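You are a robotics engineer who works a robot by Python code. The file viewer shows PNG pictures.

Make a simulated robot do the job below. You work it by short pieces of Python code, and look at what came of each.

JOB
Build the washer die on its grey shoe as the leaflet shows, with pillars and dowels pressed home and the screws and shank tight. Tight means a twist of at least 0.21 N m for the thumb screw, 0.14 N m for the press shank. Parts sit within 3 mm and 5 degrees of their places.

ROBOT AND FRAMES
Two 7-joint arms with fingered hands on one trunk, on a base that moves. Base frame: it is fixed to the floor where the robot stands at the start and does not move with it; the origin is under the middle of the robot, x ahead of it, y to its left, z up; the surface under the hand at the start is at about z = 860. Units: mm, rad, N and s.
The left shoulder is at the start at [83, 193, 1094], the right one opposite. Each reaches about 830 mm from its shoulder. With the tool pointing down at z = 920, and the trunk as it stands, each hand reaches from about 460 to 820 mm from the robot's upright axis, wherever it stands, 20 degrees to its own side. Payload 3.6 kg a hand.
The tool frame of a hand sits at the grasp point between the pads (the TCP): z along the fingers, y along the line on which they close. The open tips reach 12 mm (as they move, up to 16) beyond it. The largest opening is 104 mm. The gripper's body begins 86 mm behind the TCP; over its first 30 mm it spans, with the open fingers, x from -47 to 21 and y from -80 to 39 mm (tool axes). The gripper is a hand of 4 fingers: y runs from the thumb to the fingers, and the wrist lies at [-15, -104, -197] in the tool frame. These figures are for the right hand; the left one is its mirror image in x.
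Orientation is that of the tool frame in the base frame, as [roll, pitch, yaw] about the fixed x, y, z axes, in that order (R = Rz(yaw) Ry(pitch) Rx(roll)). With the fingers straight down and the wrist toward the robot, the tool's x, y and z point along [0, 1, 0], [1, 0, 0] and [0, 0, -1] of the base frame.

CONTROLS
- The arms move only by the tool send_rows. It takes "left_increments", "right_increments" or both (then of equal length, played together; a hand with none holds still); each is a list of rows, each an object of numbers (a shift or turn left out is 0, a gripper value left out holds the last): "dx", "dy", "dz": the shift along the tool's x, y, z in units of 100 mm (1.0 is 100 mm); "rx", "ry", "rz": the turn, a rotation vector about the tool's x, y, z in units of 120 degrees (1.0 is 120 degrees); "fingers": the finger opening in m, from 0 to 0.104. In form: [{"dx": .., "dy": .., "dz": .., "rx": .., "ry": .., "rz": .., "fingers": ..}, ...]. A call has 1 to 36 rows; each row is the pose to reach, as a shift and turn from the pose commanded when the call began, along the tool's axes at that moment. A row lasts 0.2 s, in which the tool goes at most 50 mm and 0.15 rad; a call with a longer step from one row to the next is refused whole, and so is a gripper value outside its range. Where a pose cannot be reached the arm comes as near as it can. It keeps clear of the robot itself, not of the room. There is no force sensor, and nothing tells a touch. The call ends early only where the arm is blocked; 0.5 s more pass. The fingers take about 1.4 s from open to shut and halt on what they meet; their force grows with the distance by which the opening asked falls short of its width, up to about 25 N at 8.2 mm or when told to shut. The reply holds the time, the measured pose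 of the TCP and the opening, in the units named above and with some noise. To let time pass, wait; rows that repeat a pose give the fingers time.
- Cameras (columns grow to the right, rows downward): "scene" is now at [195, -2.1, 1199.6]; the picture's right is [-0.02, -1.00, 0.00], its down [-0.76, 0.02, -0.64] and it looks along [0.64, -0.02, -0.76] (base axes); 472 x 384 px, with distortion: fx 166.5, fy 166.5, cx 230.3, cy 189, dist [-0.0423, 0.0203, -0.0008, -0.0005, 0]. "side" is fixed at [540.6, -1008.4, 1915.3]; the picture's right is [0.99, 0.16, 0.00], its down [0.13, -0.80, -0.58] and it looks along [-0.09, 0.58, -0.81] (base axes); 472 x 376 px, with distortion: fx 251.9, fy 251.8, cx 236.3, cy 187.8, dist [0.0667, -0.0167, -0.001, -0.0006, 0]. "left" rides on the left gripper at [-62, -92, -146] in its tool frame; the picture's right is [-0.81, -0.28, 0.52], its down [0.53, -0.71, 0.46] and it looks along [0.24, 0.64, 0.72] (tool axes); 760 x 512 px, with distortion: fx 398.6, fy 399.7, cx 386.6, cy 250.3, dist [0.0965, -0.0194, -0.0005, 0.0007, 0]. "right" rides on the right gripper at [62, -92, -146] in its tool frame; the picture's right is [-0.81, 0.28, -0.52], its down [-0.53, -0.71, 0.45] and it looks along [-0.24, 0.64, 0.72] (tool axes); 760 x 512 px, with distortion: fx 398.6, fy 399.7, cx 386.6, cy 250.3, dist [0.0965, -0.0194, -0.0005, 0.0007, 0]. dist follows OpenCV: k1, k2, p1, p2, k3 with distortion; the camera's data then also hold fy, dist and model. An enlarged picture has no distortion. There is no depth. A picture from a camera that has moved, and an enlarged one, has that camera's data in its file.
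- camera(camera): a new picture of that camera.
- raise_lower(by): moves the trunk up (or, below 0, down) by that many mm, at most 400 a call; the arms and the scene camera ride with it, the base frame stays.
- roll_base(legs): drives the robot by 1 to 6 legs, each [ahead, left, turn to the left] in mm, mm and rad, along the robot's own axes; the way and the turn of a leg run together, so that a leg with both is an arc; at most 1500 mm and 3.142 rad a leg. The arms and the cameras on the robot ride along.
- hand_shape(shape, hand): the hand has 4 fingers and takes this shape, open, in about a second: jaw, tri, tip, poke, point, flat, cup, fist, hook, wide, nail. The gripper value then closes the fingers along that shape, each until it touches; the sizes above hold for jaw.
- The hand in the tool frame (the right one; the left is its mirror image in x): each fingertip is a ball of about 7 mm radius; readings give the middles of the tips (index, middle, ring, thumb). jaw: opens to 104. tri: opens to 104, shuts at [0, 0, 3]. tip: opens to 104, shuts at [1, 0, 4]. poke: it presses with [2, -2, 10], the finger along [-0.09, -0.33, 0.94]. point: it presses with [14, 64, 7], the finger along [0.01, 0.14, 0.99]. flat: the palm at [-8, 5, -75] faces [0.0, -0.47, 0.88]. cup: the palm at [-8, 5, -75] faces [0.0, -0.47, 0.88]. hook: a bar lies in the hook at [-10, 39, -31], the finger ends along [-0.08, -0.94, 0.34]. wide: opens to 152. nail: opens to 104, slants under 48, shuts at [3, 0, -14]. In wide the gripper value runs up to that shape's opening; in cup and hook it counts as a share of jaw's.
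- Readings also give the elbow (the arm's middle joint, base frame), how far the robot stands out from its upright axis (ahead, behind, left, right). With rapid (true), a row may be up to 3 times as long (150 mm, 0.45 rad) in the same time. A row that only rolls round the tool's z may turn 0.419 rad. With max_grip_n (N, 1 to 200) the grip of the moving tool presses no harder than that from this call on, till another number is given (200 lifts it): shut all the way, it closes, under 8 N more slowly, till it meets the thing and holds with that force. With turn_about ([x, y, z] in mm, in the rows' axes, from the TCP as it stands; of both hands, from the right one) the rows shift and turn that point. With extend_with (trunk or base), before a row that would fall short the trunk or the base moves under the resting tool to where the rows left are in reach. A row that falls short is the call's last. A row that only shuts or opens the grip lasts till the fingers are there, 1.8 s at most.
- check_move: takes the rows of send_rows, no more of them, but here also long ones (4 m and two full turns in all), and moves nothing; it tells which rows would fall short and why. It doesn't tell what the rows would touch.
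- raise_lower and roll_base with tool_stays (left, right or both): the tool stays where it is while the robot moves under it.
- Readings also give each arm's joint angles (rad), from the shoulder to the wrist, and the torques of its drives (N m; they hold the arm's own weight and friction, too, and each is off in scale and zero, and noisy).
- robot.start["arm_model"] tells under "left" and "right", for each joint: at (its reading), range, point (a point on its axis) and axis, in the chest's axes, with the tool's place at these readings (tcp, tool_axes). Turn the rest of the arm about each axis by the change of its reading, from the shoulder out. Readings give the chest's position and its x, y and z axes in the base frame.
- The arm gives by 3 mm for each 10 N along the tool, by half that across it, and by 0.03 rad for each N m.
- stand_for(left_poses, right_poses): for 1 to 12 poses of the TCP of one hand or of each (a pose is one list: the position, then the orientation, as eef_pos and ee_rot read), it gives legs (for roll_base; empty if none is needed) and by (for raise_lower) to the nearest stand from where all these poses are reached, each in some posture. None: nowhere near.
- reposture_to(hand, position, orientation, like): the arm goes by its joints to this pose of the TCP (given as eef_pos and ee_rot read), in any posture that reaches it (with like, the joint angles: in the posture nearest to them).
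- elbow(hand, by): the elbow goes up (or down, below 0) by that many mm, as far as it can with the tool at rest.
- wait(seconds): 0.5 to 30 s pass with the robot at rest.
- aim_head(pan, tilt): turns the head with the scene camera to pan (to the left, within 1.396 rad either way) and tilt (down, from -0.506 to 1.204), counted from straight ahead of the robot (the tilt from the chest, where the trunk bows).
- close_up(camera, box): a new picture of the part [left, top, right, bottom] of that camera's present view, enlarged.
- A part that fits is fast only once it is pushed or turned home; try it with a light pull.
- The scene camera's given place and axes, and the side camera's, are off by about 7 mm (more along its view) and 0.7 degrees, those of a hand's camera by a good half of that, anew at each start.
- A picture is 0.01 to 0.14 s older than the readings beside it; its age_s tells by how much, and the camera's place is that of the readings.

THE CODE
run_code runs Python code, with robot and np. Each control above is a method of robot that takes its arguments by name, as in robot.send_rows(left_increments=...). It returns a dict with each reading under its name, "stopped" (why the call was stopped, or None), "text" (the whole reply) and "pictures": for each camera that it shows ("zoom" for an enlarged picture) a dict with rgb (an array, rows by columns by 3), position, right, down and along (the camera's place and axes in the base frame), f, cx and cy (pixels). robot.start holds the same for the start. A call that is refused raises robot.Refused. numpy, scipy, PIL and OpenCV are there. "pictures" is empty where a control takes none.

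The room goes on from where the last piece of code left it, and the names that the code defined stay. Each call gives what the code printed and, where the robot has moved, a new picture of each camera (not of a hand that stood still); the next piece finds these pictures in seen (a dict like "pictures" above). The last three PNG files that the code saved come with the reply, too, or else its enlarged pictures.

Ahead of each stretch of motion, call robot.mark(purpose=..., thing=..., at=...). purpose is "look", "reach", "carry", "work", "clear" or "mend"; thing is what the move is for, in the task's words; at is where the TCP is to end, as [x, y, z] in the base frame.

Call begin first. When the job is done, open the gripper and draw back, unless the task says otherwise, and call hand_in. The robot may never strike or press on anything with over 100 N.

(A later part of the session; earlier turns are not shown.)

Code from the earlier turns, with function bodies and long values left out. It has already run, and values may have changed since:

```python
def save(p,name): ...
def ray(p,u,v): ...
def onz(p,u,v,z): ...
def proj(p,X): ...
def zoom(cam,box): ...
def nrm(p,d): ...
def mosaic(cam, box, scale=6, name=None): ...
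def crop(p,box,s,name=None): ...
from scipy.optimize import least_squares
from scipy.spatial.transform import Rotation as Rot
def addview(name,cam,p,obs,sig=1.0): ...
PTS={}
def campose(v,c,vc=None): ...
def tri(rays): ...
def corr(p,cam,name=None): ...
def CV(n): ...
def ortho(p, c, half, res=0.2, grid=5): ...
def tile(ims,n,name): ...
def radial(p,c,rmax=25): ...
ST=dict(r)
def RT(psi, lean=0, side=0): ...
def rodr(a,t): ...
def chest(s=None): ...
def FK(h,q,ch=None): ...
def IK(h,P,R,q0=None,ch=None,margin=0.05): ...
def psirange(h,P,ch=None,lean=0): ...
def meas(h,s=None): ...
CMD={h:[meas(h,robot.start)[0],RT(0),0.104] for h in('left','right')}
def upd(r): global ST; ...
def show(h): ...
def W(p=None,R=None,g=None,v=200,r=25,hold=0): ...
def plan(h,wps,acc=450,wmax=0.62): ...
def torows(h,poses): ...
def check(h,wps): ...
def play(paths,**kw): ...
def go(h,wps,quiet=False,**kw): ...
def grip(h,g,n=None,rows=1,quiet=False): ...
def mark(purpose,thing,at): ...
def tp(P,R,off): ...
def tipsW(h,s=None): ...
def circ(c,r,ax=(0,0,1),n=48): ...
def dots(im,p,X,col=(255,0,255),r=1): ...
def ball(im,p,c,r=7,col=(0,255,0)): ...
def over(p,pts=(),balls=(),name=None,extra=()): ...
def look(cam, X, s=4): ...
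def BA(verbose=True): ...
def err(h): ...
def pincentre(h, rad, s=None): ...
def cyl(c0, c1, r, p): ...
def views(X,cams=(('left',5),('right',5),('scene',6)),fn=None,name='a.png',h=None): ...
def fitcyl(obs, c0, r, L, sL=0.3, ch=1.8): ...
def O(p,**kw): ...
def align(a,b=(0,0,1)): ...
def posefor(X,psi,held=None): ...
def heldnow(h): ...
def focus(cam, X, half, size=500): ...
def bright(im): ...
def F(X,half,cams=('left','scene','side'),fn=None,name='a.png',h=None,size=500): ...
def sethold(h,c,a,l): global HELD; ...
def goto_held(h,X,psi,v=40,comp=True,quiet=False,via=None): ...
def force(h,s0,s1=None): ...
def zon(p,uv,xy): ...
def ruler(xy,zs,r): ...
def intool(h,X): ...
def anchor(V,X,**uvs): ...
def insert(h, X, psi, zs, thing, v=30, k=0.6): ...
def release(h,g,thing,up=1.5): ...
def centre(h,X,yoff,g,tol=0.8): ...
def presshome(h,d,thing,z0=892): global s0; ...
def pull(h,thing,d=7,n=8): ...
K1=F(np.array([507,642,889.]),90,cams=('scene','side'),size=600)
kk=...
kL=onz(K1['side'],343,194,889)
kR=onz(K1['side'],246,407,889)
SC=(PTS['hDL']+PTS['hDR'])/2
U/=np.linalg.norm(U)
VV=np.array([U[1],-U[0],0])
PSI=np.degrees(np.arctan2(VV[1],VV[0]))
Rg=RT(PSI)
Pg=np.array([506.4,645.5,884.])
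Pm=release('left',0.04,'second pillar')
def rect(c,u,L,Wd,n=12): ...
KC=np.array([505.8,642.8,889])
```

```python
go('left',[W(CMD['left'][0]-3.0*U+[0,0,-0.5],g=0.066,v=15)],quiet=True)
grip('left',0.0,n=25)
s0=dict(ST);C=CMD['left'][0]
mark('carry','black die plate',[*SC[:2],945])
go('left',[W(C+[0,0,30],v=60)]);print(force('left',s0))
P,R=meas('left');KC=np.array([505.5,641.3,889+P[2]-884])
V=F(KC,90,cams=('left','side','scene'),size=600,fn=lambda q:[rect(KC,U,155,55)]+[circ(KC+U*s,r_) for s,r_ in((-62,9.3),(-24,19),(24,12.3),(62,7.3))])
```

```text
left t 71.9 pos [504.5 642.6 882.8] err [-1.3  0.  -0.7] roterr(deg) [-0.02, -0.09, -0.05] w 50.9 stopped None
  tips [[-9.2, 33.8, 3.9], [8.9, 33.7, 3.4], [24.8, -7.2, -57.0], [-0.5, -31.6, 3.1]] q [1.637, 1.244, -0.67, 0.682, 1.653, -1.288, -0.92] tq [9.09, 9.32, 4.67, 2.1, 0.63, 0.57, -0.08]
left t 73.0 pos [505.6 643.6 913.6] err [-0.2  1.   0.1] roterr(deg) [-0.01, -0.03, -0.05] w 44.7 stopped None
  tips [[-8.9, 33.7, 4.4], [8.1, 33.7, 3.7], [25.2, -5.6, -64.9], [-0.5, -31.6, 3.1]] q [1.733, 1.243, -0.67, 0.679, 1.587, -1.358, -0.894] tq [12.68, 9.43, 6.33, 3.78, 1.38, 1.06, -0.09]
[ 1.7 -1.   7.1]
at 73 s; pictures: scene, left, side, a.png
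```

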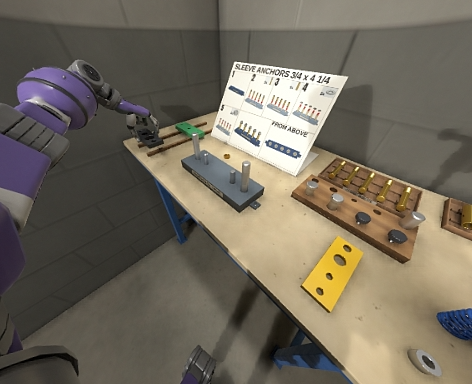

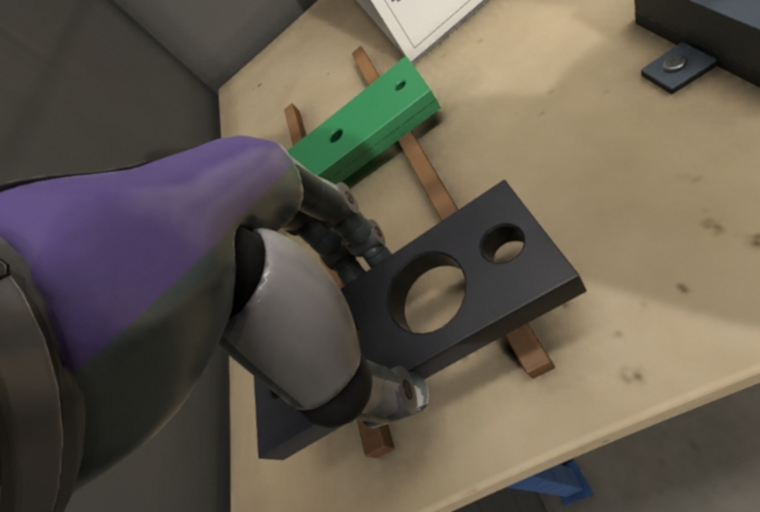

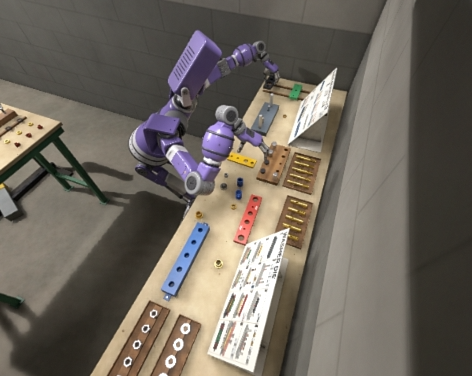

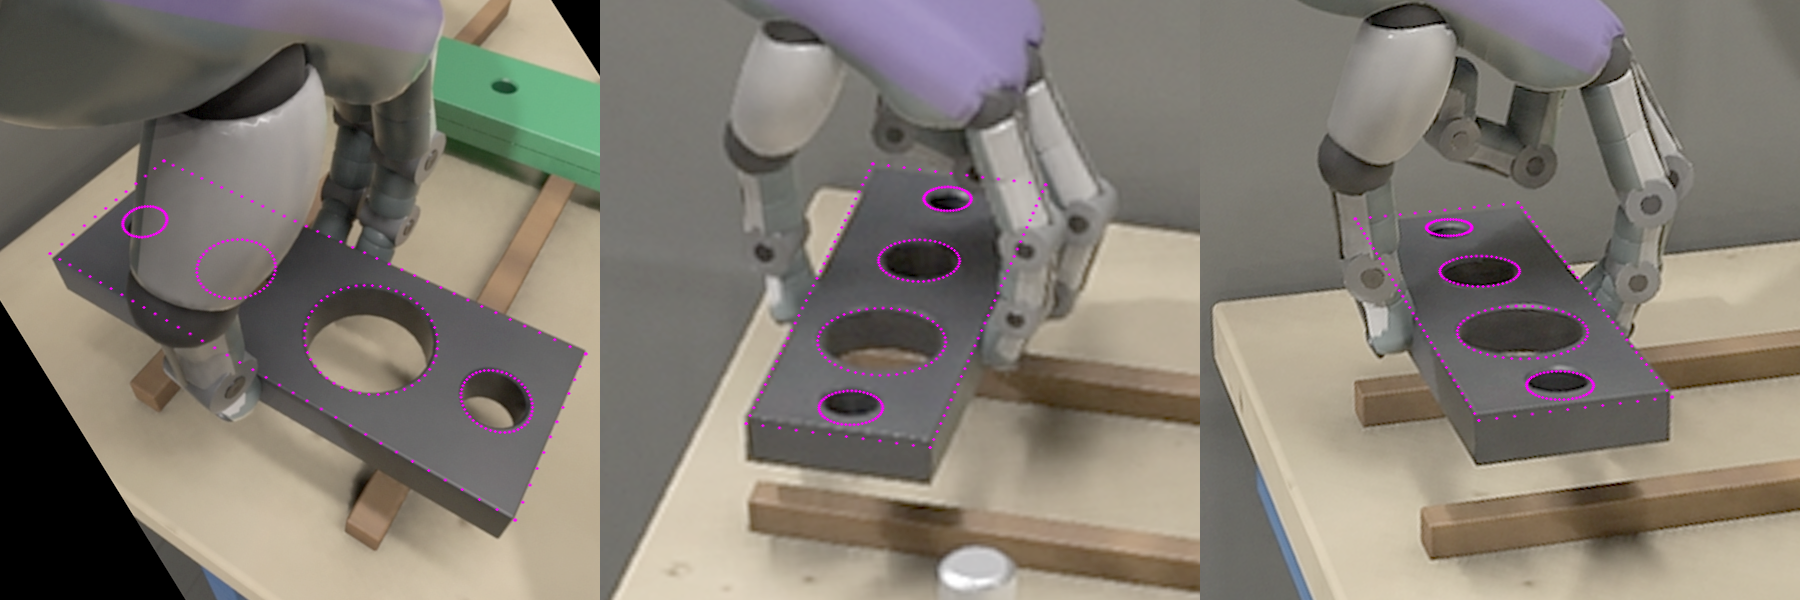

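```python
def plateframe(c,u,n=(0,0,1)):
    n=np.array(n,float);u=np.array(u,float);u=u-n*(u@n);u/=np.linalg.norm(u);return np.array(c,float),np.array([u,np.cross(n,u),n]).T   # x along plate (left), y toward robot, z up
def fitplate(obs,model,c0,R0_,sig=None):
    # obs: (pic,name,(u,v))
    rays=[(model[k],*ray(p,*uv)) for p,k,uv in obs]
    def res(x):
        R=Rot.from_rotvec(x[3:]).as_matrix()@R0_;out=[x[3:]/0.1*0.3]
        for m,o,d in rays: out.append(np.cross(x[:3]+R@m-o,d))
        return np.concatenate(out)
    s=least_squares(res,[*c0,0,0,0]);R=Rot.from_rotvec(s.x[3:]).as_matrix()@R0_
    print('centre',s.x[:3],'rot vs shoe (about u, toward robot, z) deg',np.degrees(Rot.from_matrix(RS.T@R).as_rotvec()).round(2).tolist(),'res',np.linalg.norm(s.fun[3:].reshape(-1,3),axis=1));return s.x[:3],R
RS=plateframe(SC,U)[1]
def platemodel(L,Wd,T,holes):
    m={k:np.array([s,0,0.]) for k,(s,r_) in holes.items()}
    for n_,sx,sy in(('FL',1,1),('FR',-1,1),('BL',1,-1),('BR',-1,-1)):
        m[n_]=np.array([sx*L/2,sy*Wd/2,0]);m[n_+'b']=np.array([sx*L/2,sy*Wd/2,-T])
    return m
def platedots(c,R,L,Wd,holes): return [rect(c,R[:,0],L,Wd)]+[circ(c+R[:,0]*s,r_,R[:,2],32) for s,r_ in holes.values()]
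KH=dict(R=(-62,9.3),B=(-24,19),S=(24,12.3),L=(62,7.3));KM=platemodel(154,55,16,KH)
def OP(p,**kw): return [(p,k,uv) for k,uv in kw.items()]
c,Rk=fitplate(OP(V['left'],FL=(53,259),FR=(514,517),BR=(585,351),B=(371,341),R=(495,400),FRb=(501,539))+OP(V['side'],FR=(146,414),BR=(330,438),R=(249,402),B=(281,338),S=(318,260),L=(347,199))+OP(V['scene'],FR=(278,413),BR=(468,392),R=(359,380),B=(322,328),S=(280,271),L=(249,229),BL=(319,206)),KM,KC,RS)
def setplate(h,c,R):
    global HP
    P,Rt=meas(h);HP=(Rt.T@(c-P),Rt.T@R)
def platenow(h):
    P,Rt=meas(h);return P+Rt@HP[0],Rt@HP[1]
def platepose(c,R=None):
    Rt=(RS if R is None else R)@HP[1].T;return np.array(c,float)-Rt@HP[0],Rt
setplate('left',c,Rk)
Pp,Rp=platepose([*SC[:2],930+5+16]);C=CMD['left'][0]
wps=[W(C+[0,-10,105],r=45),W(Pp+[0,0,75],Rp,r=25),W(Pp,v=90)]
t=check('left',wps)
if 'every row is in reach' in t:
    go('left',wps)
    c,Rk=platenow('left')
    V=F(c-[0,0,15],95,cams=('left','scene','side'),size=600,fn=lambda q:platedots(c,Rk,154,55,KH)+ruler(PTS['hDR'],[930],6.3)+ruler(PTS['hDL'],[930],4.3))
```

```text
centre [505.2 641.2 919. ] rot vs shoe (about u, toward robot, z) deg [-0.0, 1.17, -0.14] res [0.8 0.1 0.4 1.7 0.8 0.7 0.8 0.8 0.2 0.3 0.2 0.6 0.4 0.8 0.2 0.3 0.4 0.3 0.3]
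17 rows: every row is in reach
left fingertips at the last pose, as now bent (base frame): [[539.0, 285.0, 942.0], [543.0, 302.0, 943.0], [509.0, 325.0, 1012.0], [477.0, 308.0, 943.0]]
left t 77.0 pos [508.5 302.1 946.2] err [-0.3  1.   0.5] roterr(deg) [-0.24, 0.12, -0.13] w 44.8 stopped None
  tips [[-8.9, 33.7, 4.4], [8.1, 33.7, 3.7], [24.6, -4.0, -66.2], [-0.5, -31.6, 3.1]] q [1.679, 1.33, -0.866, 2.061, 1.283, -1.269, 0.482] tq [13.66, 4.86, 9.8, 0.14, -0.72, 1.46, 0.01]
at 77 s; pictures: scene, left, side, a.png
```

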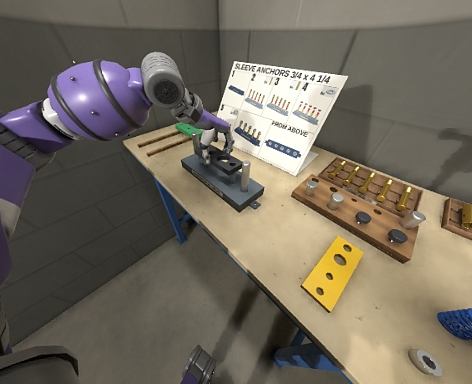

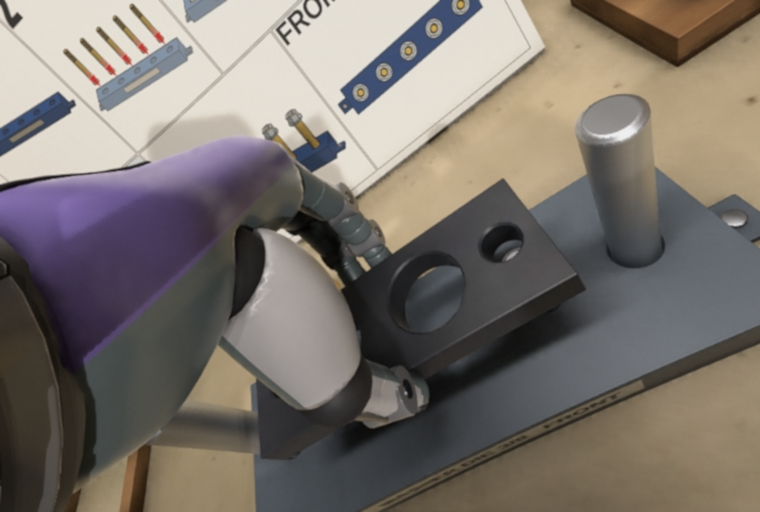

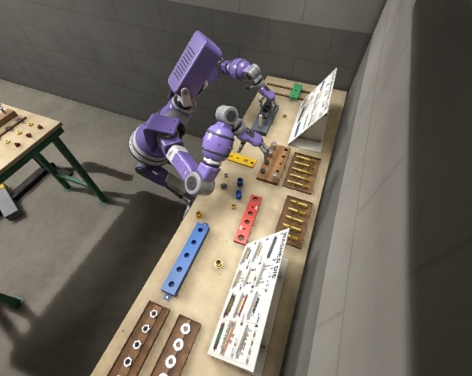

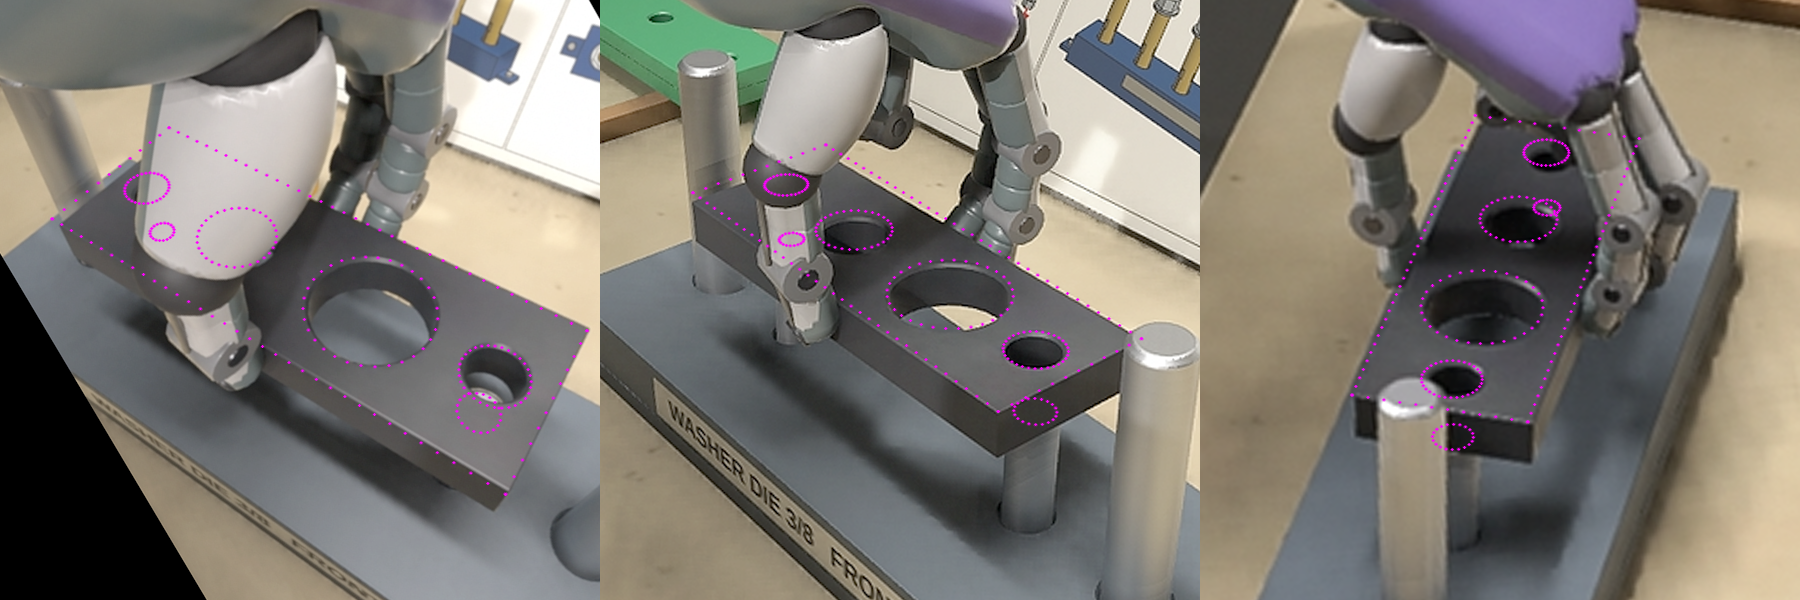

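```python
PTS['PRt']=np.array([*PTS['hPR'][:2],981.]);PTS['PLt']=np.array([*PTS['hPL'][:2],981.])
print(proj(V['scene'],[PTS['PRt'],PTS['PLt'],PTS['hDR']]),proj(V['side'],[PTS['PRt'],PTS['hDR']]))
c,Rk=fitplate(OP(V['left'],FL=(61,227),FR=(509,488),BR=(589,328),B=(371,312),R=(496,374),FRb=(494,511))+OP(V['side'],FR=(154,396),BR=(333,423),R=(253,380),B=(285,311),S=(320,223),L=(347,158))+OP(V['scene'],FR=(399,414),FRb=(399,457),FL=(94,201),R=(435,351),B=(350,297)),KM,c,RS)
print('R hole bottom',c+Rk@[-62,0,-16]-PTS['hDR'],'L',c+Rk@[62,0,-16]-PTS['hDL'])
```

```text
[[567.3 338.5]
 [107.1  58.8]
 [428.5 514.3]] [[213.3 395.7]
 [253.1 536.4]]
centre [508.8 299.3 949.7] rot vs shoe (about u, toward robot, z) deg [-0.54, 1.36, 0.1] res [1.3 0.9 0.3 0.9 0.1 0.8 0.3 0.8 0.4 0.4 0.6 0.7 0.8 0.5 0.3 0.9 0.7]
R hole bottom [ 0.7  0.2 45.1] L [ 0.1  0.4 42.2]
at 77 s; pictures: none, as the robot has not moved
```

```python
setplate('left',c,Rk);s0=dict(ST)
e=0.5*err('left')*[1,1,0]
P1_,Rp=platepose([*SC[:2],947.5]);P2_,_=platepose([*SC[:2],932]);P3_,_=platepose([*SC[:2],903.5])
mark('carry','black die plate',P3_)
go('left',[W(P1_-e,Rp,v=20,r=1),W(P2_-e,v=30)],quiet=True);f=force('left',s0);print(err('left'),platenow('left')[0],f)
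if f[2]>-6:
    go('left',[W(P3_-e,v=35)]);print(platenow('left')[0],force('left',s0))
c=np.array([*SC[:2],906.1])
V=F(c,95,cams=('left','scene','side'),size=600,fn=lambda q:platedots(c,RS,154,55,KH))
```

```text
[ 1.2  0.2 -0.1] [509.8 298.3 931.9] [-2.8  3.6  0. ]
left t 79.7 pos [509.  299.8 903.9] err [ 0.7 -1.2  3.9] roterr(deg) [-0.2, -0.46, 0.09] w 41.4 stopped None
  tips [[-9.0, 30.0, 4.4], [8.1, 30.0, 2.7], [24.6, -4.0, -66.2], [-0.4, -29.2, 3.3]] q [1.585, 1.339, -0.906, 2.084, 1.178, -1.178, 0.515] tq [9.0, 6.47, 7.12, 0.09, -0.71, 0.59, -0.12]
[509.2 296.9 907.4] [-4.1  2.8 -7. ]
at 80 s; pictures: scene, left, side, a.png
```

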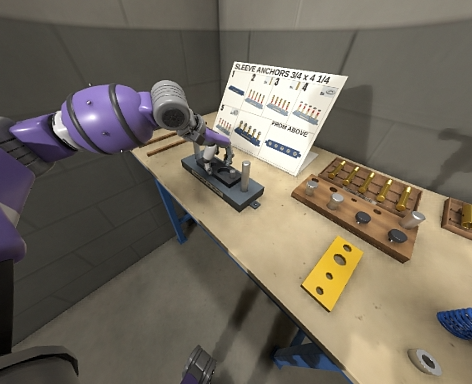

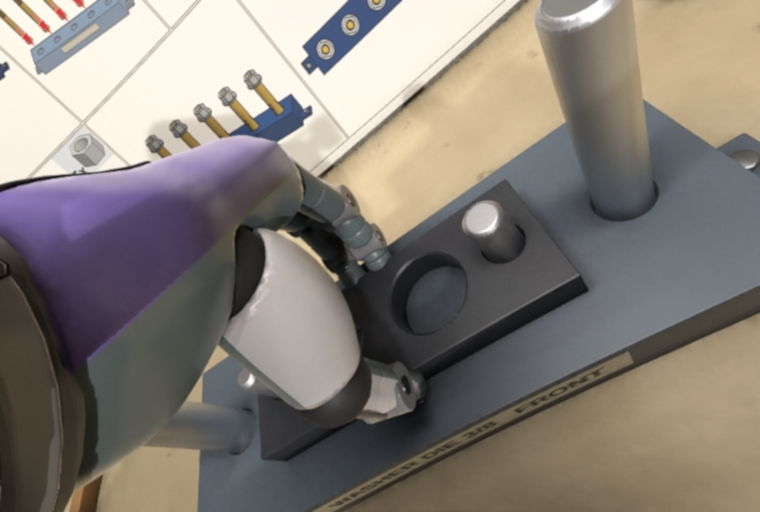

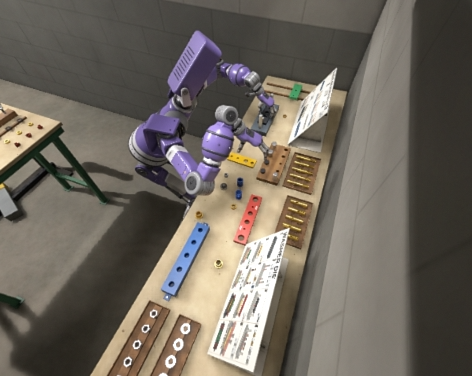

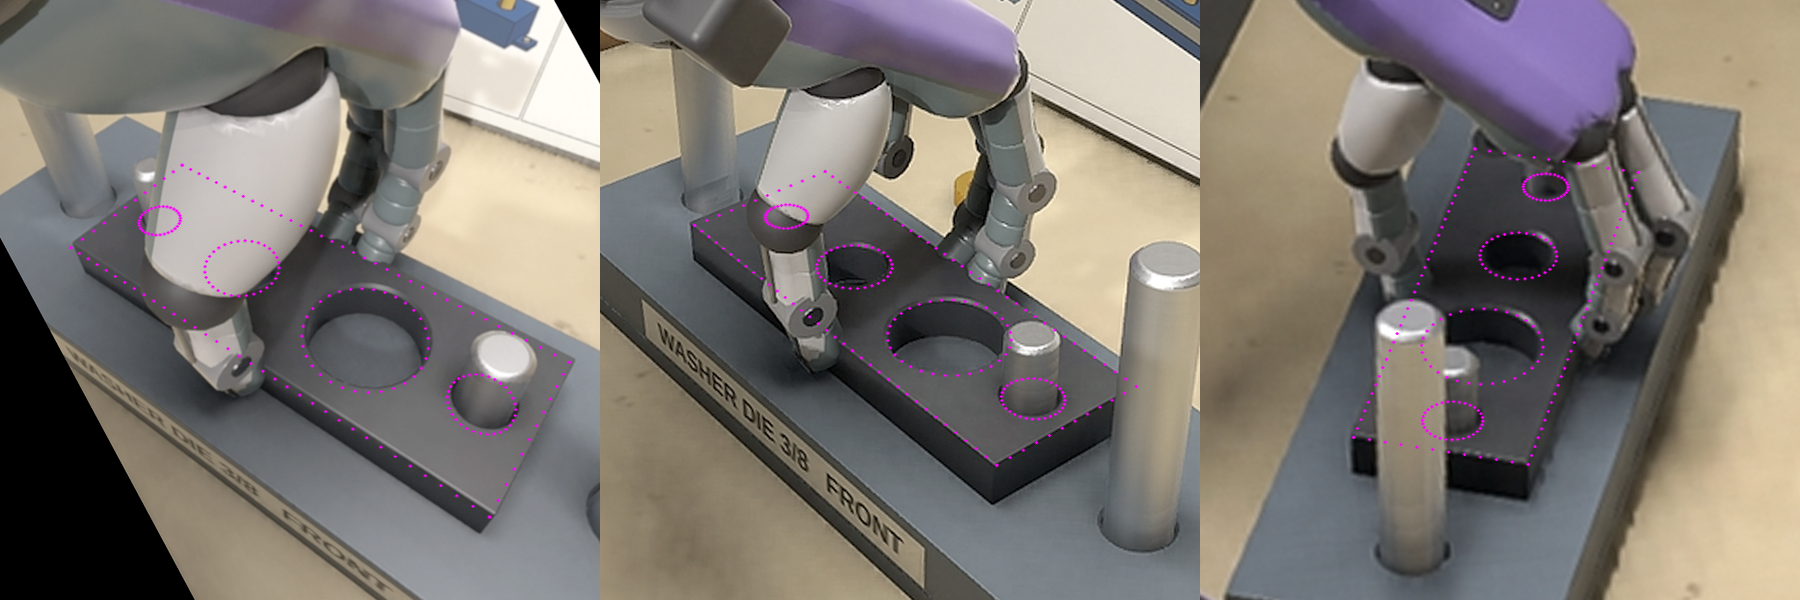

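```python
X=np.array([*SC[:2],906.1])+RS@KM['FR'];XL=np.array([*SC[:2],906.1])+RS@KM['FL']
ims=[]
for Y in(X,XL):
    for cam in('left','scene'):
        q=focus(cam,Y-[0,0,8],20,400);im=bright(q['rgb']);dots(im,q,[Y,Y-[0,0,16]],r=1.5);ims.append(im)
tile(ims,4,'a.png')
```

```text
at 80 s; pictures: a.png
```

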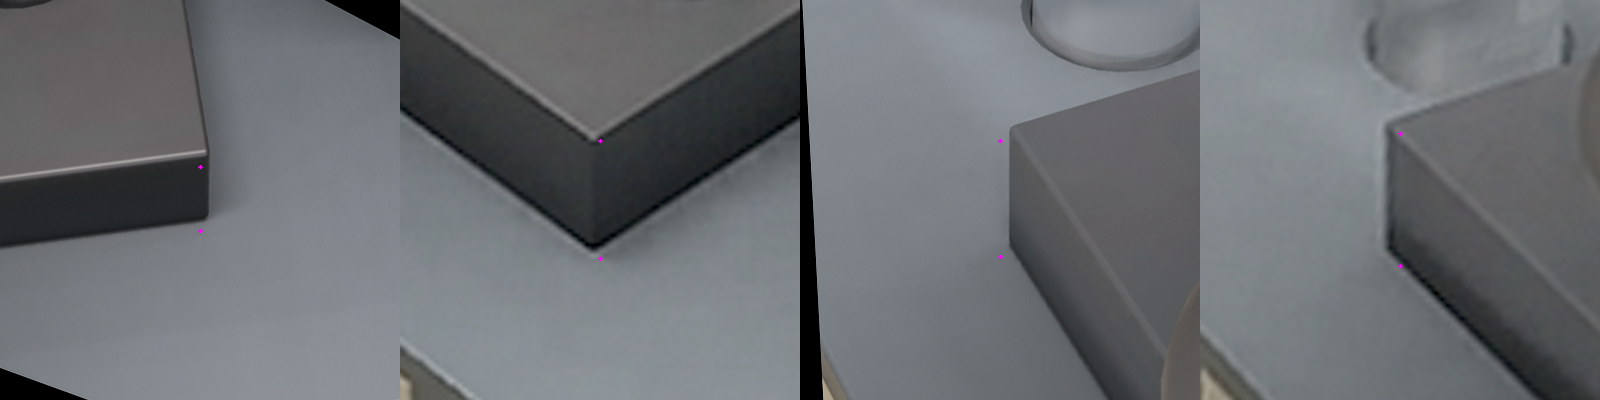

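```python
mark('work','black die plate',CMD['left'][0])
go('left',[W(CMD['left'][0]-[0,0,3],v=20)]);print(force('left',s0))
Pm=release('left',0.075,'black die plate')
mark('reach','small brass ring',[*PTS['ring1'][:2],900])
go('left',[W(Pm+[0,0,60],v=150,r=30),W([585,325,975],RT(10),0.075)])
upd(robot.hand_shape(shape='nail',hand='left'));CMD['left'][2]=0.104;show('left')
c=np.array([*SC[:2],906.1])
V=F(c,95,cams=('scene','side'),size=600,fn=lambda q:platedots(c,RS,154,55,KH))
V2=F(meas('left')[0]+[0,0,20],90,cams=('left','scene','side'),size=500,h='left',name='b.png')
```

```text
left t 80.2 pos [509.2 299.3 904.2] err [ 0.9 -1.7  7.2] roterr(deg) [-0.04, -0.79, 0.14] w 40.1 stopped None
  tips [[-8.9, 29.2, 3.8], [8.5, 30.1, 4.4], [24.6, -4.0, -66.2], [1.8, -28.8, 3.1]] q [1.583, 1.339, -0.906, 2.087, 1.173, -1.173, 0.517] tq [6.72, 5.33, 4.72, -0.56, -0.39, -0.31, -0.11]
[ -2.    2.2 -13.8]
left t 83.5 pos [584.  326.1 974.5] err [-1.   1.1 -0.5] roterr(deg) [-0.06, 0.02, 0.04] w 74.2 stopped None
  tips [[-9.1, 44.2, 4.1], [8.8, 43.6, 4.5], [24.8, -6.5, -56.2], [-0.1, -45.1, 3.5]] q [1.84, 1.077, -0.902, 1.778, 1.049, -1.513, 0.731] tq [12.39, 2.95, 6.67, 1.05, -0.55, 0.5, -0.03]
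left t 84.4 pos [583.7 326.2 974.6] err [-1.3  1.2 -0.4] roterr(deg) [0.07, -0.08, -0.02] w 96.9 stopped None
  tips [[-0.5, 58.9, 2.1], [9.2, -4.6, -42.5], [24.8, -6.5, -56.2], [0.4, -59.0, 2.2]] q [1.838, 1.079, -0.902, 1.78, 1.047, -1.511, 0.73] tq [12.31, 3.04, 6.77, 0.68, -0.51, 0.56, -0.08]
at 87 s; pictures: scene, left, side, a.png, b.png
```

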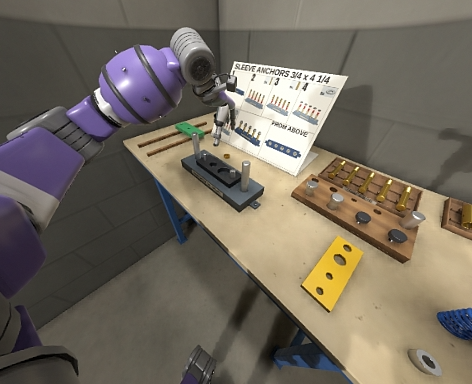

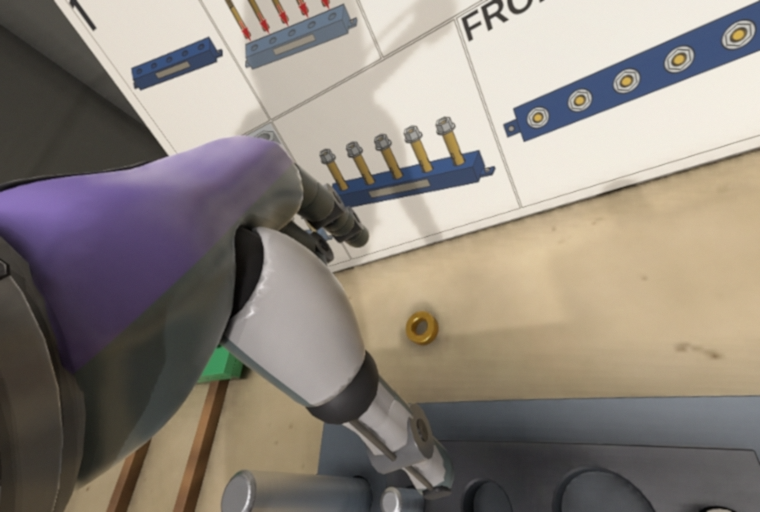

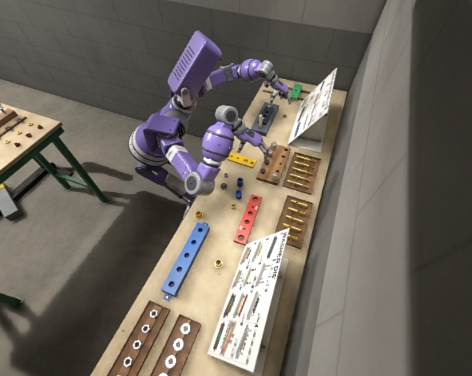

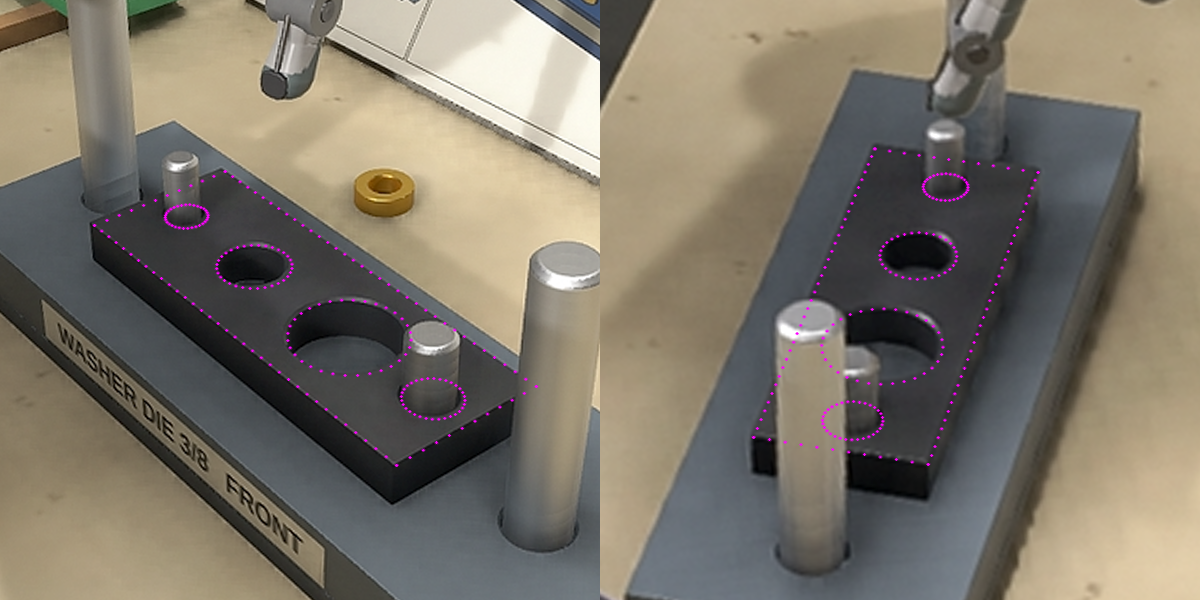

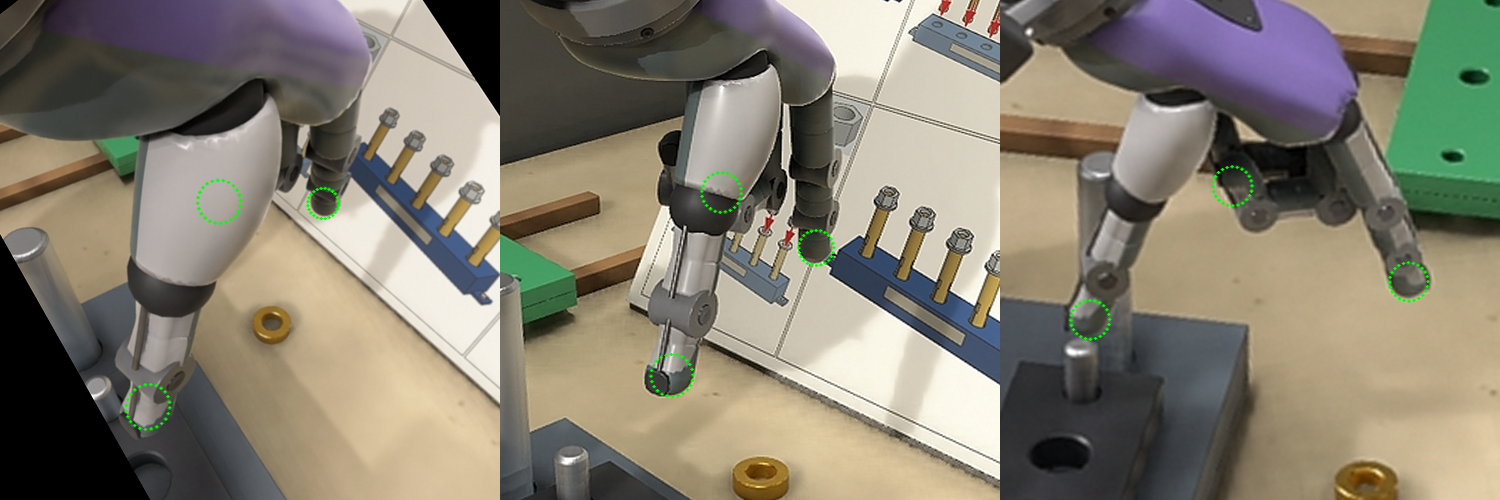

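```python
q=focus('left',PTS['ring1'],20,400);print('ring1 by left cam',radial(q,PTS['ring1']))
im=ortho(q,PTS['ring1'],18,0.1)
Rg=RT(10);Pg=np.array([*PTS['ring1'][:2],885])
go('left',[W(Pg+[-8,-4,65],Rg,0.04,r=30),W(Pg,g=0.034,v=80,hold=1)])
V=F(PTS['ring1']+[0,0,15],40,cams=('left','scene','side'),fn=lambda q:[circ(PTS['ring1'],12.2),circ(PTS['ring1'],6.3,n=24)],h='left')
```

```text
ring1 by left cam [(7.2, 5), (12.2, 10), (14.0, 5), (23.0, 4), (25.0, 9), (29.0, 5)]
left t 92.0 pos [628.1 352.8 885.5] err [-0.9  0.9  0.5] roterr(deg) [0.07, -0.08, -0.02] w 31.4 stopped None
  tips [[-1.5, 19.1, -15.2], [8.3, -3.9, -49.0], [25.1, -6.4, -57.6], [-0.9, -23.2, -16.2]] q [1.684, 1.012, -0.937, 1.564, 0.946, -1.265, 0.637] tq [13.46, 4.83, 6.69, 1.89, -0.39, 0.62, -0.03]
at 92 s; pictures: scene, left, side, a.png
```

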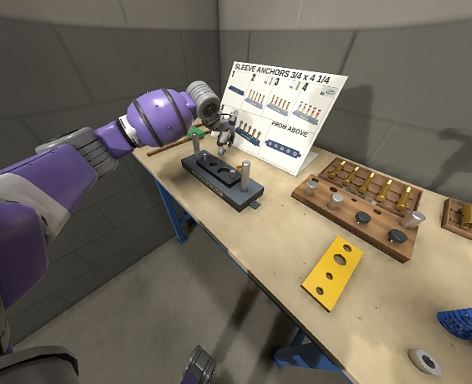

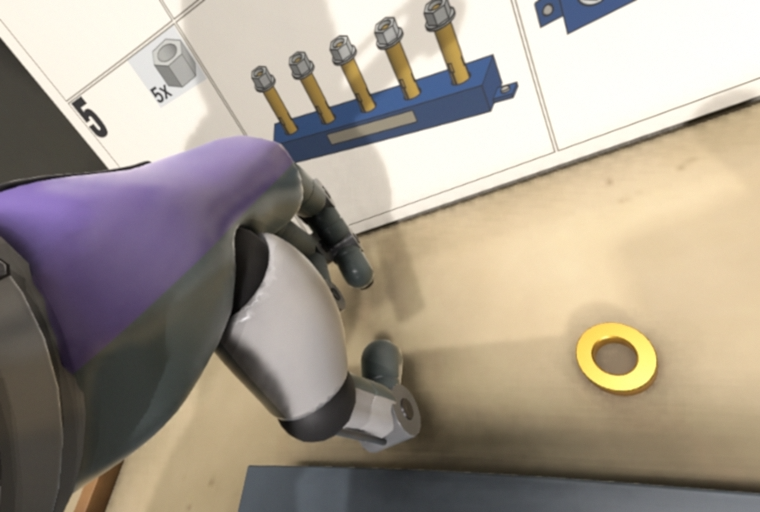

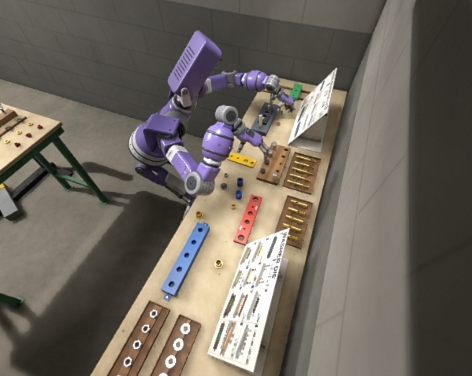

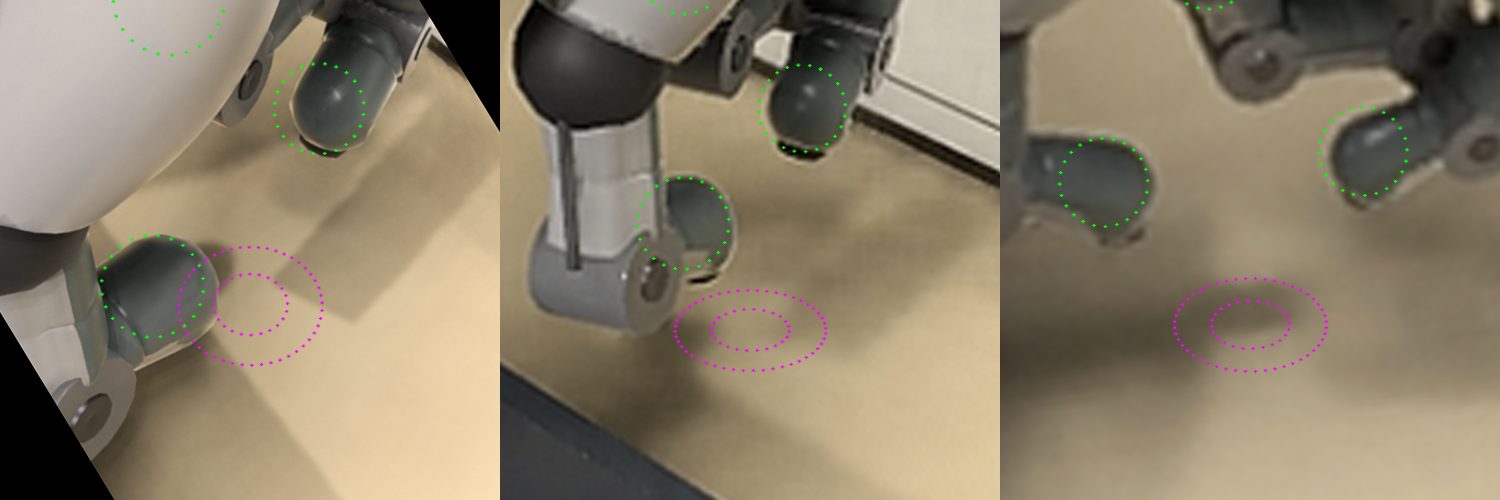

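```python
pl=corr(seen['left'],'left');X=onz(pl,616,356,869.2);print(X)
V=F(X,30,cams=('left','scene','side'),size=400,fn=lambda q:[circ(X,12.2),circ(X,6.3,n=24)],name='b.png')
D3=mosaic('side',[190,70,330,275],5);over(corr(D3,'side'),[k for k in PTS if k[0] not in 'im'],name='a.png')
```

```text
[593.  270.4 869.2]
at 92 s; pictures: b.png, a.png
```

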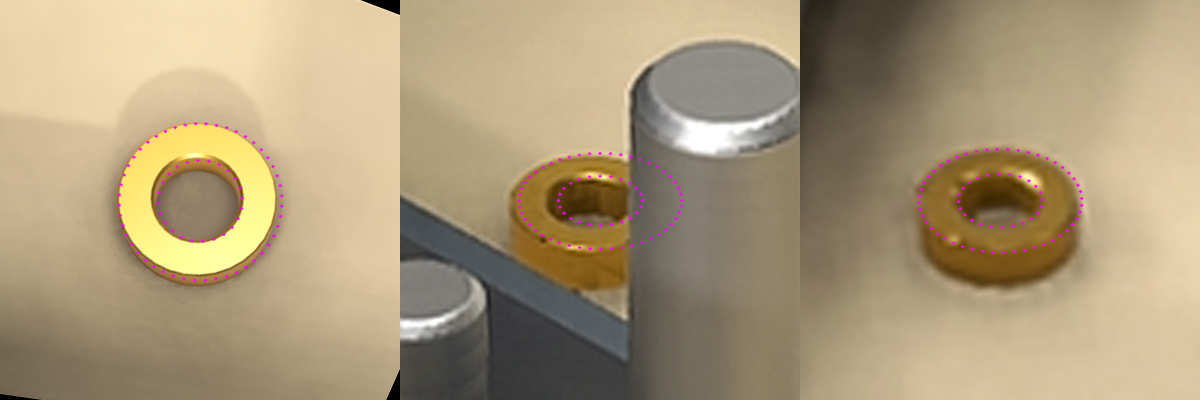

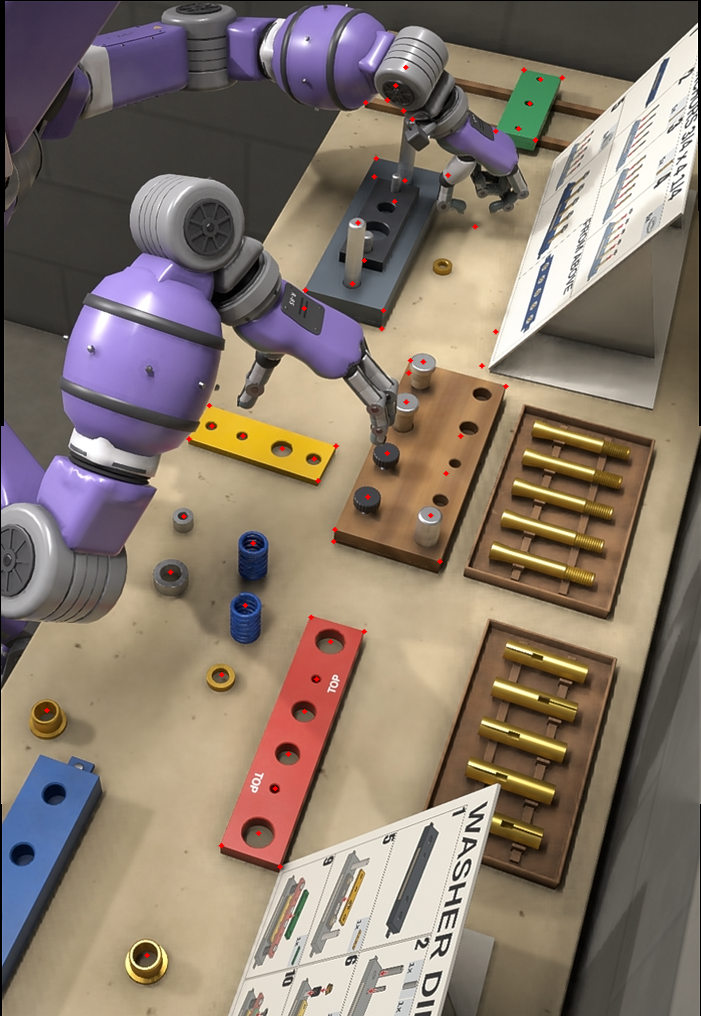

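```python
PTS['ring1']=np.array([593.0,271.0,869.2])
Rg=RT(66);Pg=tp([*PTS['ring1'][:2],852.5],Rg,[1.3,2,0]);C=CMD['left'][0]
wps=[W(C+[0,-8,32],r=15),W(Pg+[2,5,62],Rg,r=20),W(Pg+[0,0,20],v=70)]
t=check('left',wps+[W(Pg)])
mark('reach','small brass ring',Pg)
if 'every row is in reach' in t: go('left',wps)
V=F(PTS['ring1']+[0,0,15],60,cams=('left','scene','side'),fn=lambda q:[circ(PTS['ring1'],12.2),circ(PTS['ring1'],6.3,n=24)],h='left')
print(intool('left',PTS['ring1']))
```

```text
15 rows: every row is in reach
left fingertips at the last pose, as now bent (base frame): [[602.0, 290.0, 868.0], [583.0, 273.0, 902.0], [567.0, 277.0, 910.0], [584.0, 252.0, 869.0]]
left t 95.3 pos [591.2 272.8 873.6] err [-1.4 -0.6  1.1] roterr(deg) [0.04, -0.14, -0.16] w 33.3 stopped None
  tips [[-2.0, 24.8, -13.4], [9.2, -4.1, -46.3], [24.6, -6.8, -54.8], [-1.2, -24.6, -15.4]] q [1.908, 0.74, -1.311, 1.632, 0.782, -1.916, 1.866] tq [15.21, 1.96, 6.53, 1.34, -0.84, -0.06, -0.23]
[-2.4 -0.9  4.4]
at 95 s; pictures: scene, left, side, a.png
```

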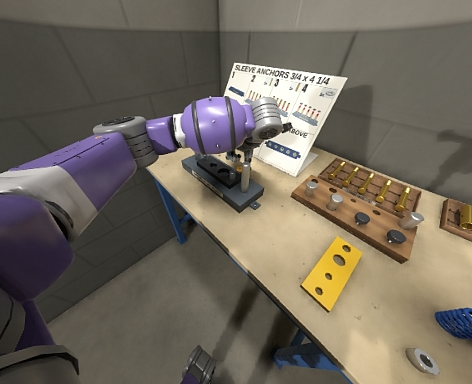

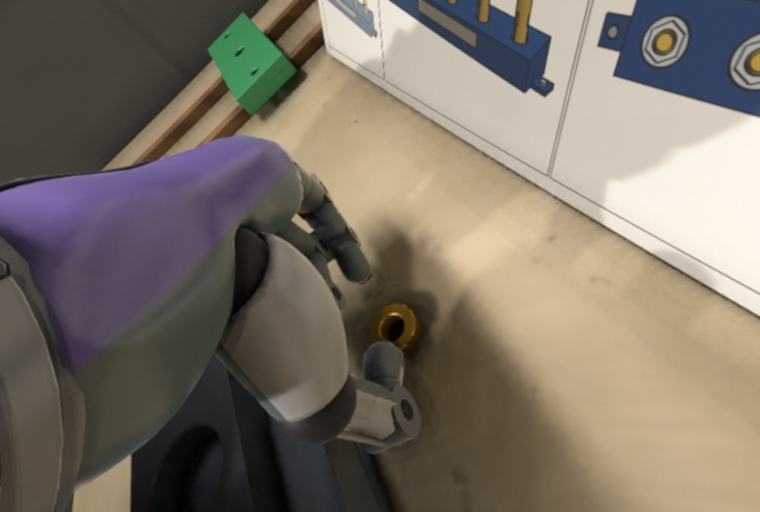

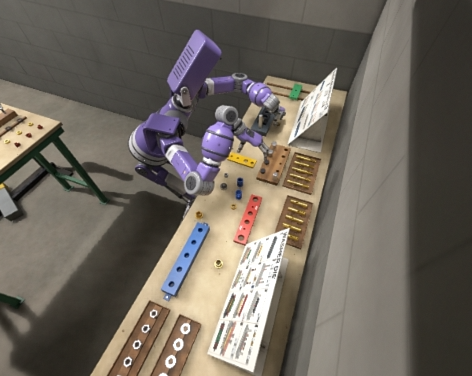

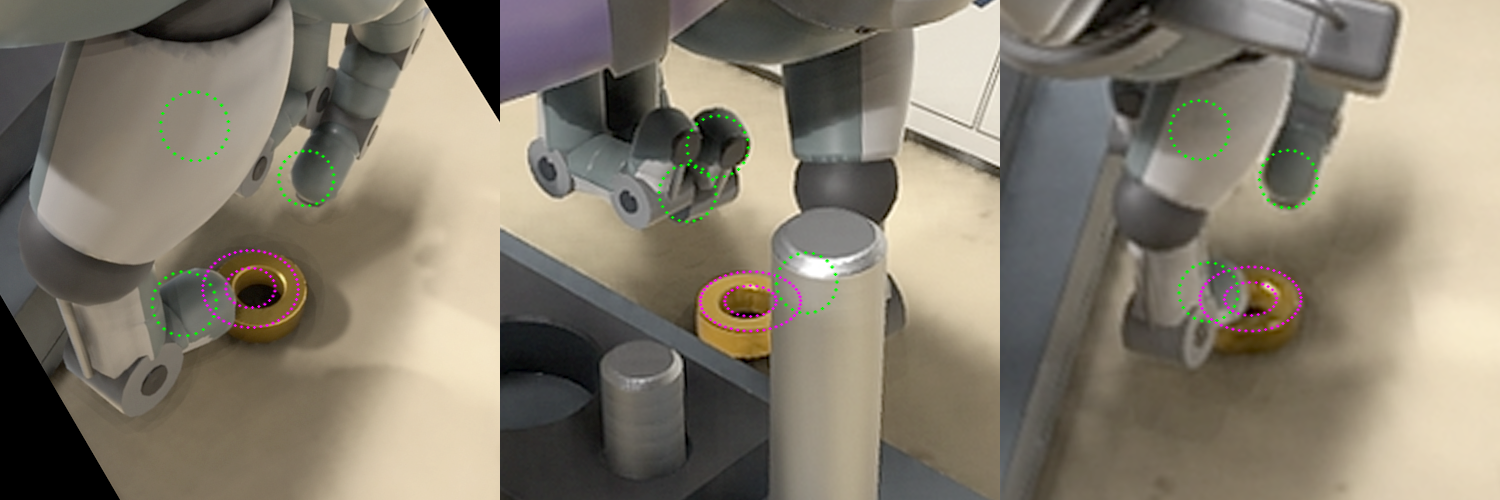

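```python
C,R=CMD['left'][0],CMD['left'][1]
s0=dict(ST)
go('left',[W(C+R@[-0.8,-0.9,0]+[0,0,-20.5],v=50)]);print(force('left',s0),intool('left',PTS['ring1']))
grip('left',0.0,n=5)
C=CMD['left'][0]
mark('carry','small brass ring',[*PTS['hDL'][:2],915])
go('left',[W(C+[0,0,24],v=40)])
T=tipsW('left');X=(T[0]+T[3])/2
V=F(X,35,cams=('left','scene','side'),h='left')
```

```text
left t 96.2 pos [592.  272.8 853.5] err [-1.   0.6  1.5] roterr(deg) [0.04, -0.14, -0.16] w 33.3 stopped None
  tips [[-2.0, 24.8, -13.4], [9.2, -4.1, -46.3], [24.6, -6.8, -54.8], [-1.2, -24.6, -15.4]] q [1.871, 0.735, -1.318, 1.62, 0.756, -1.887, 1.88] tq [14.6, 1.99, 6.18, 1.16, -0.82, 0.04, -0.07]
[ 0.7  0.2 -1.5] [ -1.7  -1.2 -15.7]
left t 97.7 pos [591.8 272.7 854. ] err [-1.2  0.5  2. ] roterr(deg) [0.04, -0.14, -0.16] w 17.8 stopped None
  tips [[-3.4, 16.1, -13.7], [8.3, -2.9, -53.1], [24.9, -6.6, -60.6], [-3.7, -18.0, -14.5]] q [1.871, 0.735, -1.318, 1.621, 0.756, -1.887, 1.88] tq [14.96, 1.71, 5.91, 1.54, -0.52, -0.16, -0.07]
left t 98.7 pos [592.4 271.7 875.9] err [-0.6 -0.5 -0.1] roterr(deg) [-0.01, -0.25, -0.16] w 18.1 stopped None
  tips [[-3.4, 16.1, -13.7], [9.6, -2.8, -56.2], [24.8, -4.8, -63.5], [-3.7, -18.0, -14.5]] q [1.902, 0.735, -1.293, 1.63, 0.775, -1.927, 1.857] tq [15.19, 0.99, 6.39, 0.92, -0.68, -0.18, -0.12]
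at 99 s; pictures: scene, left, side, a.png
```

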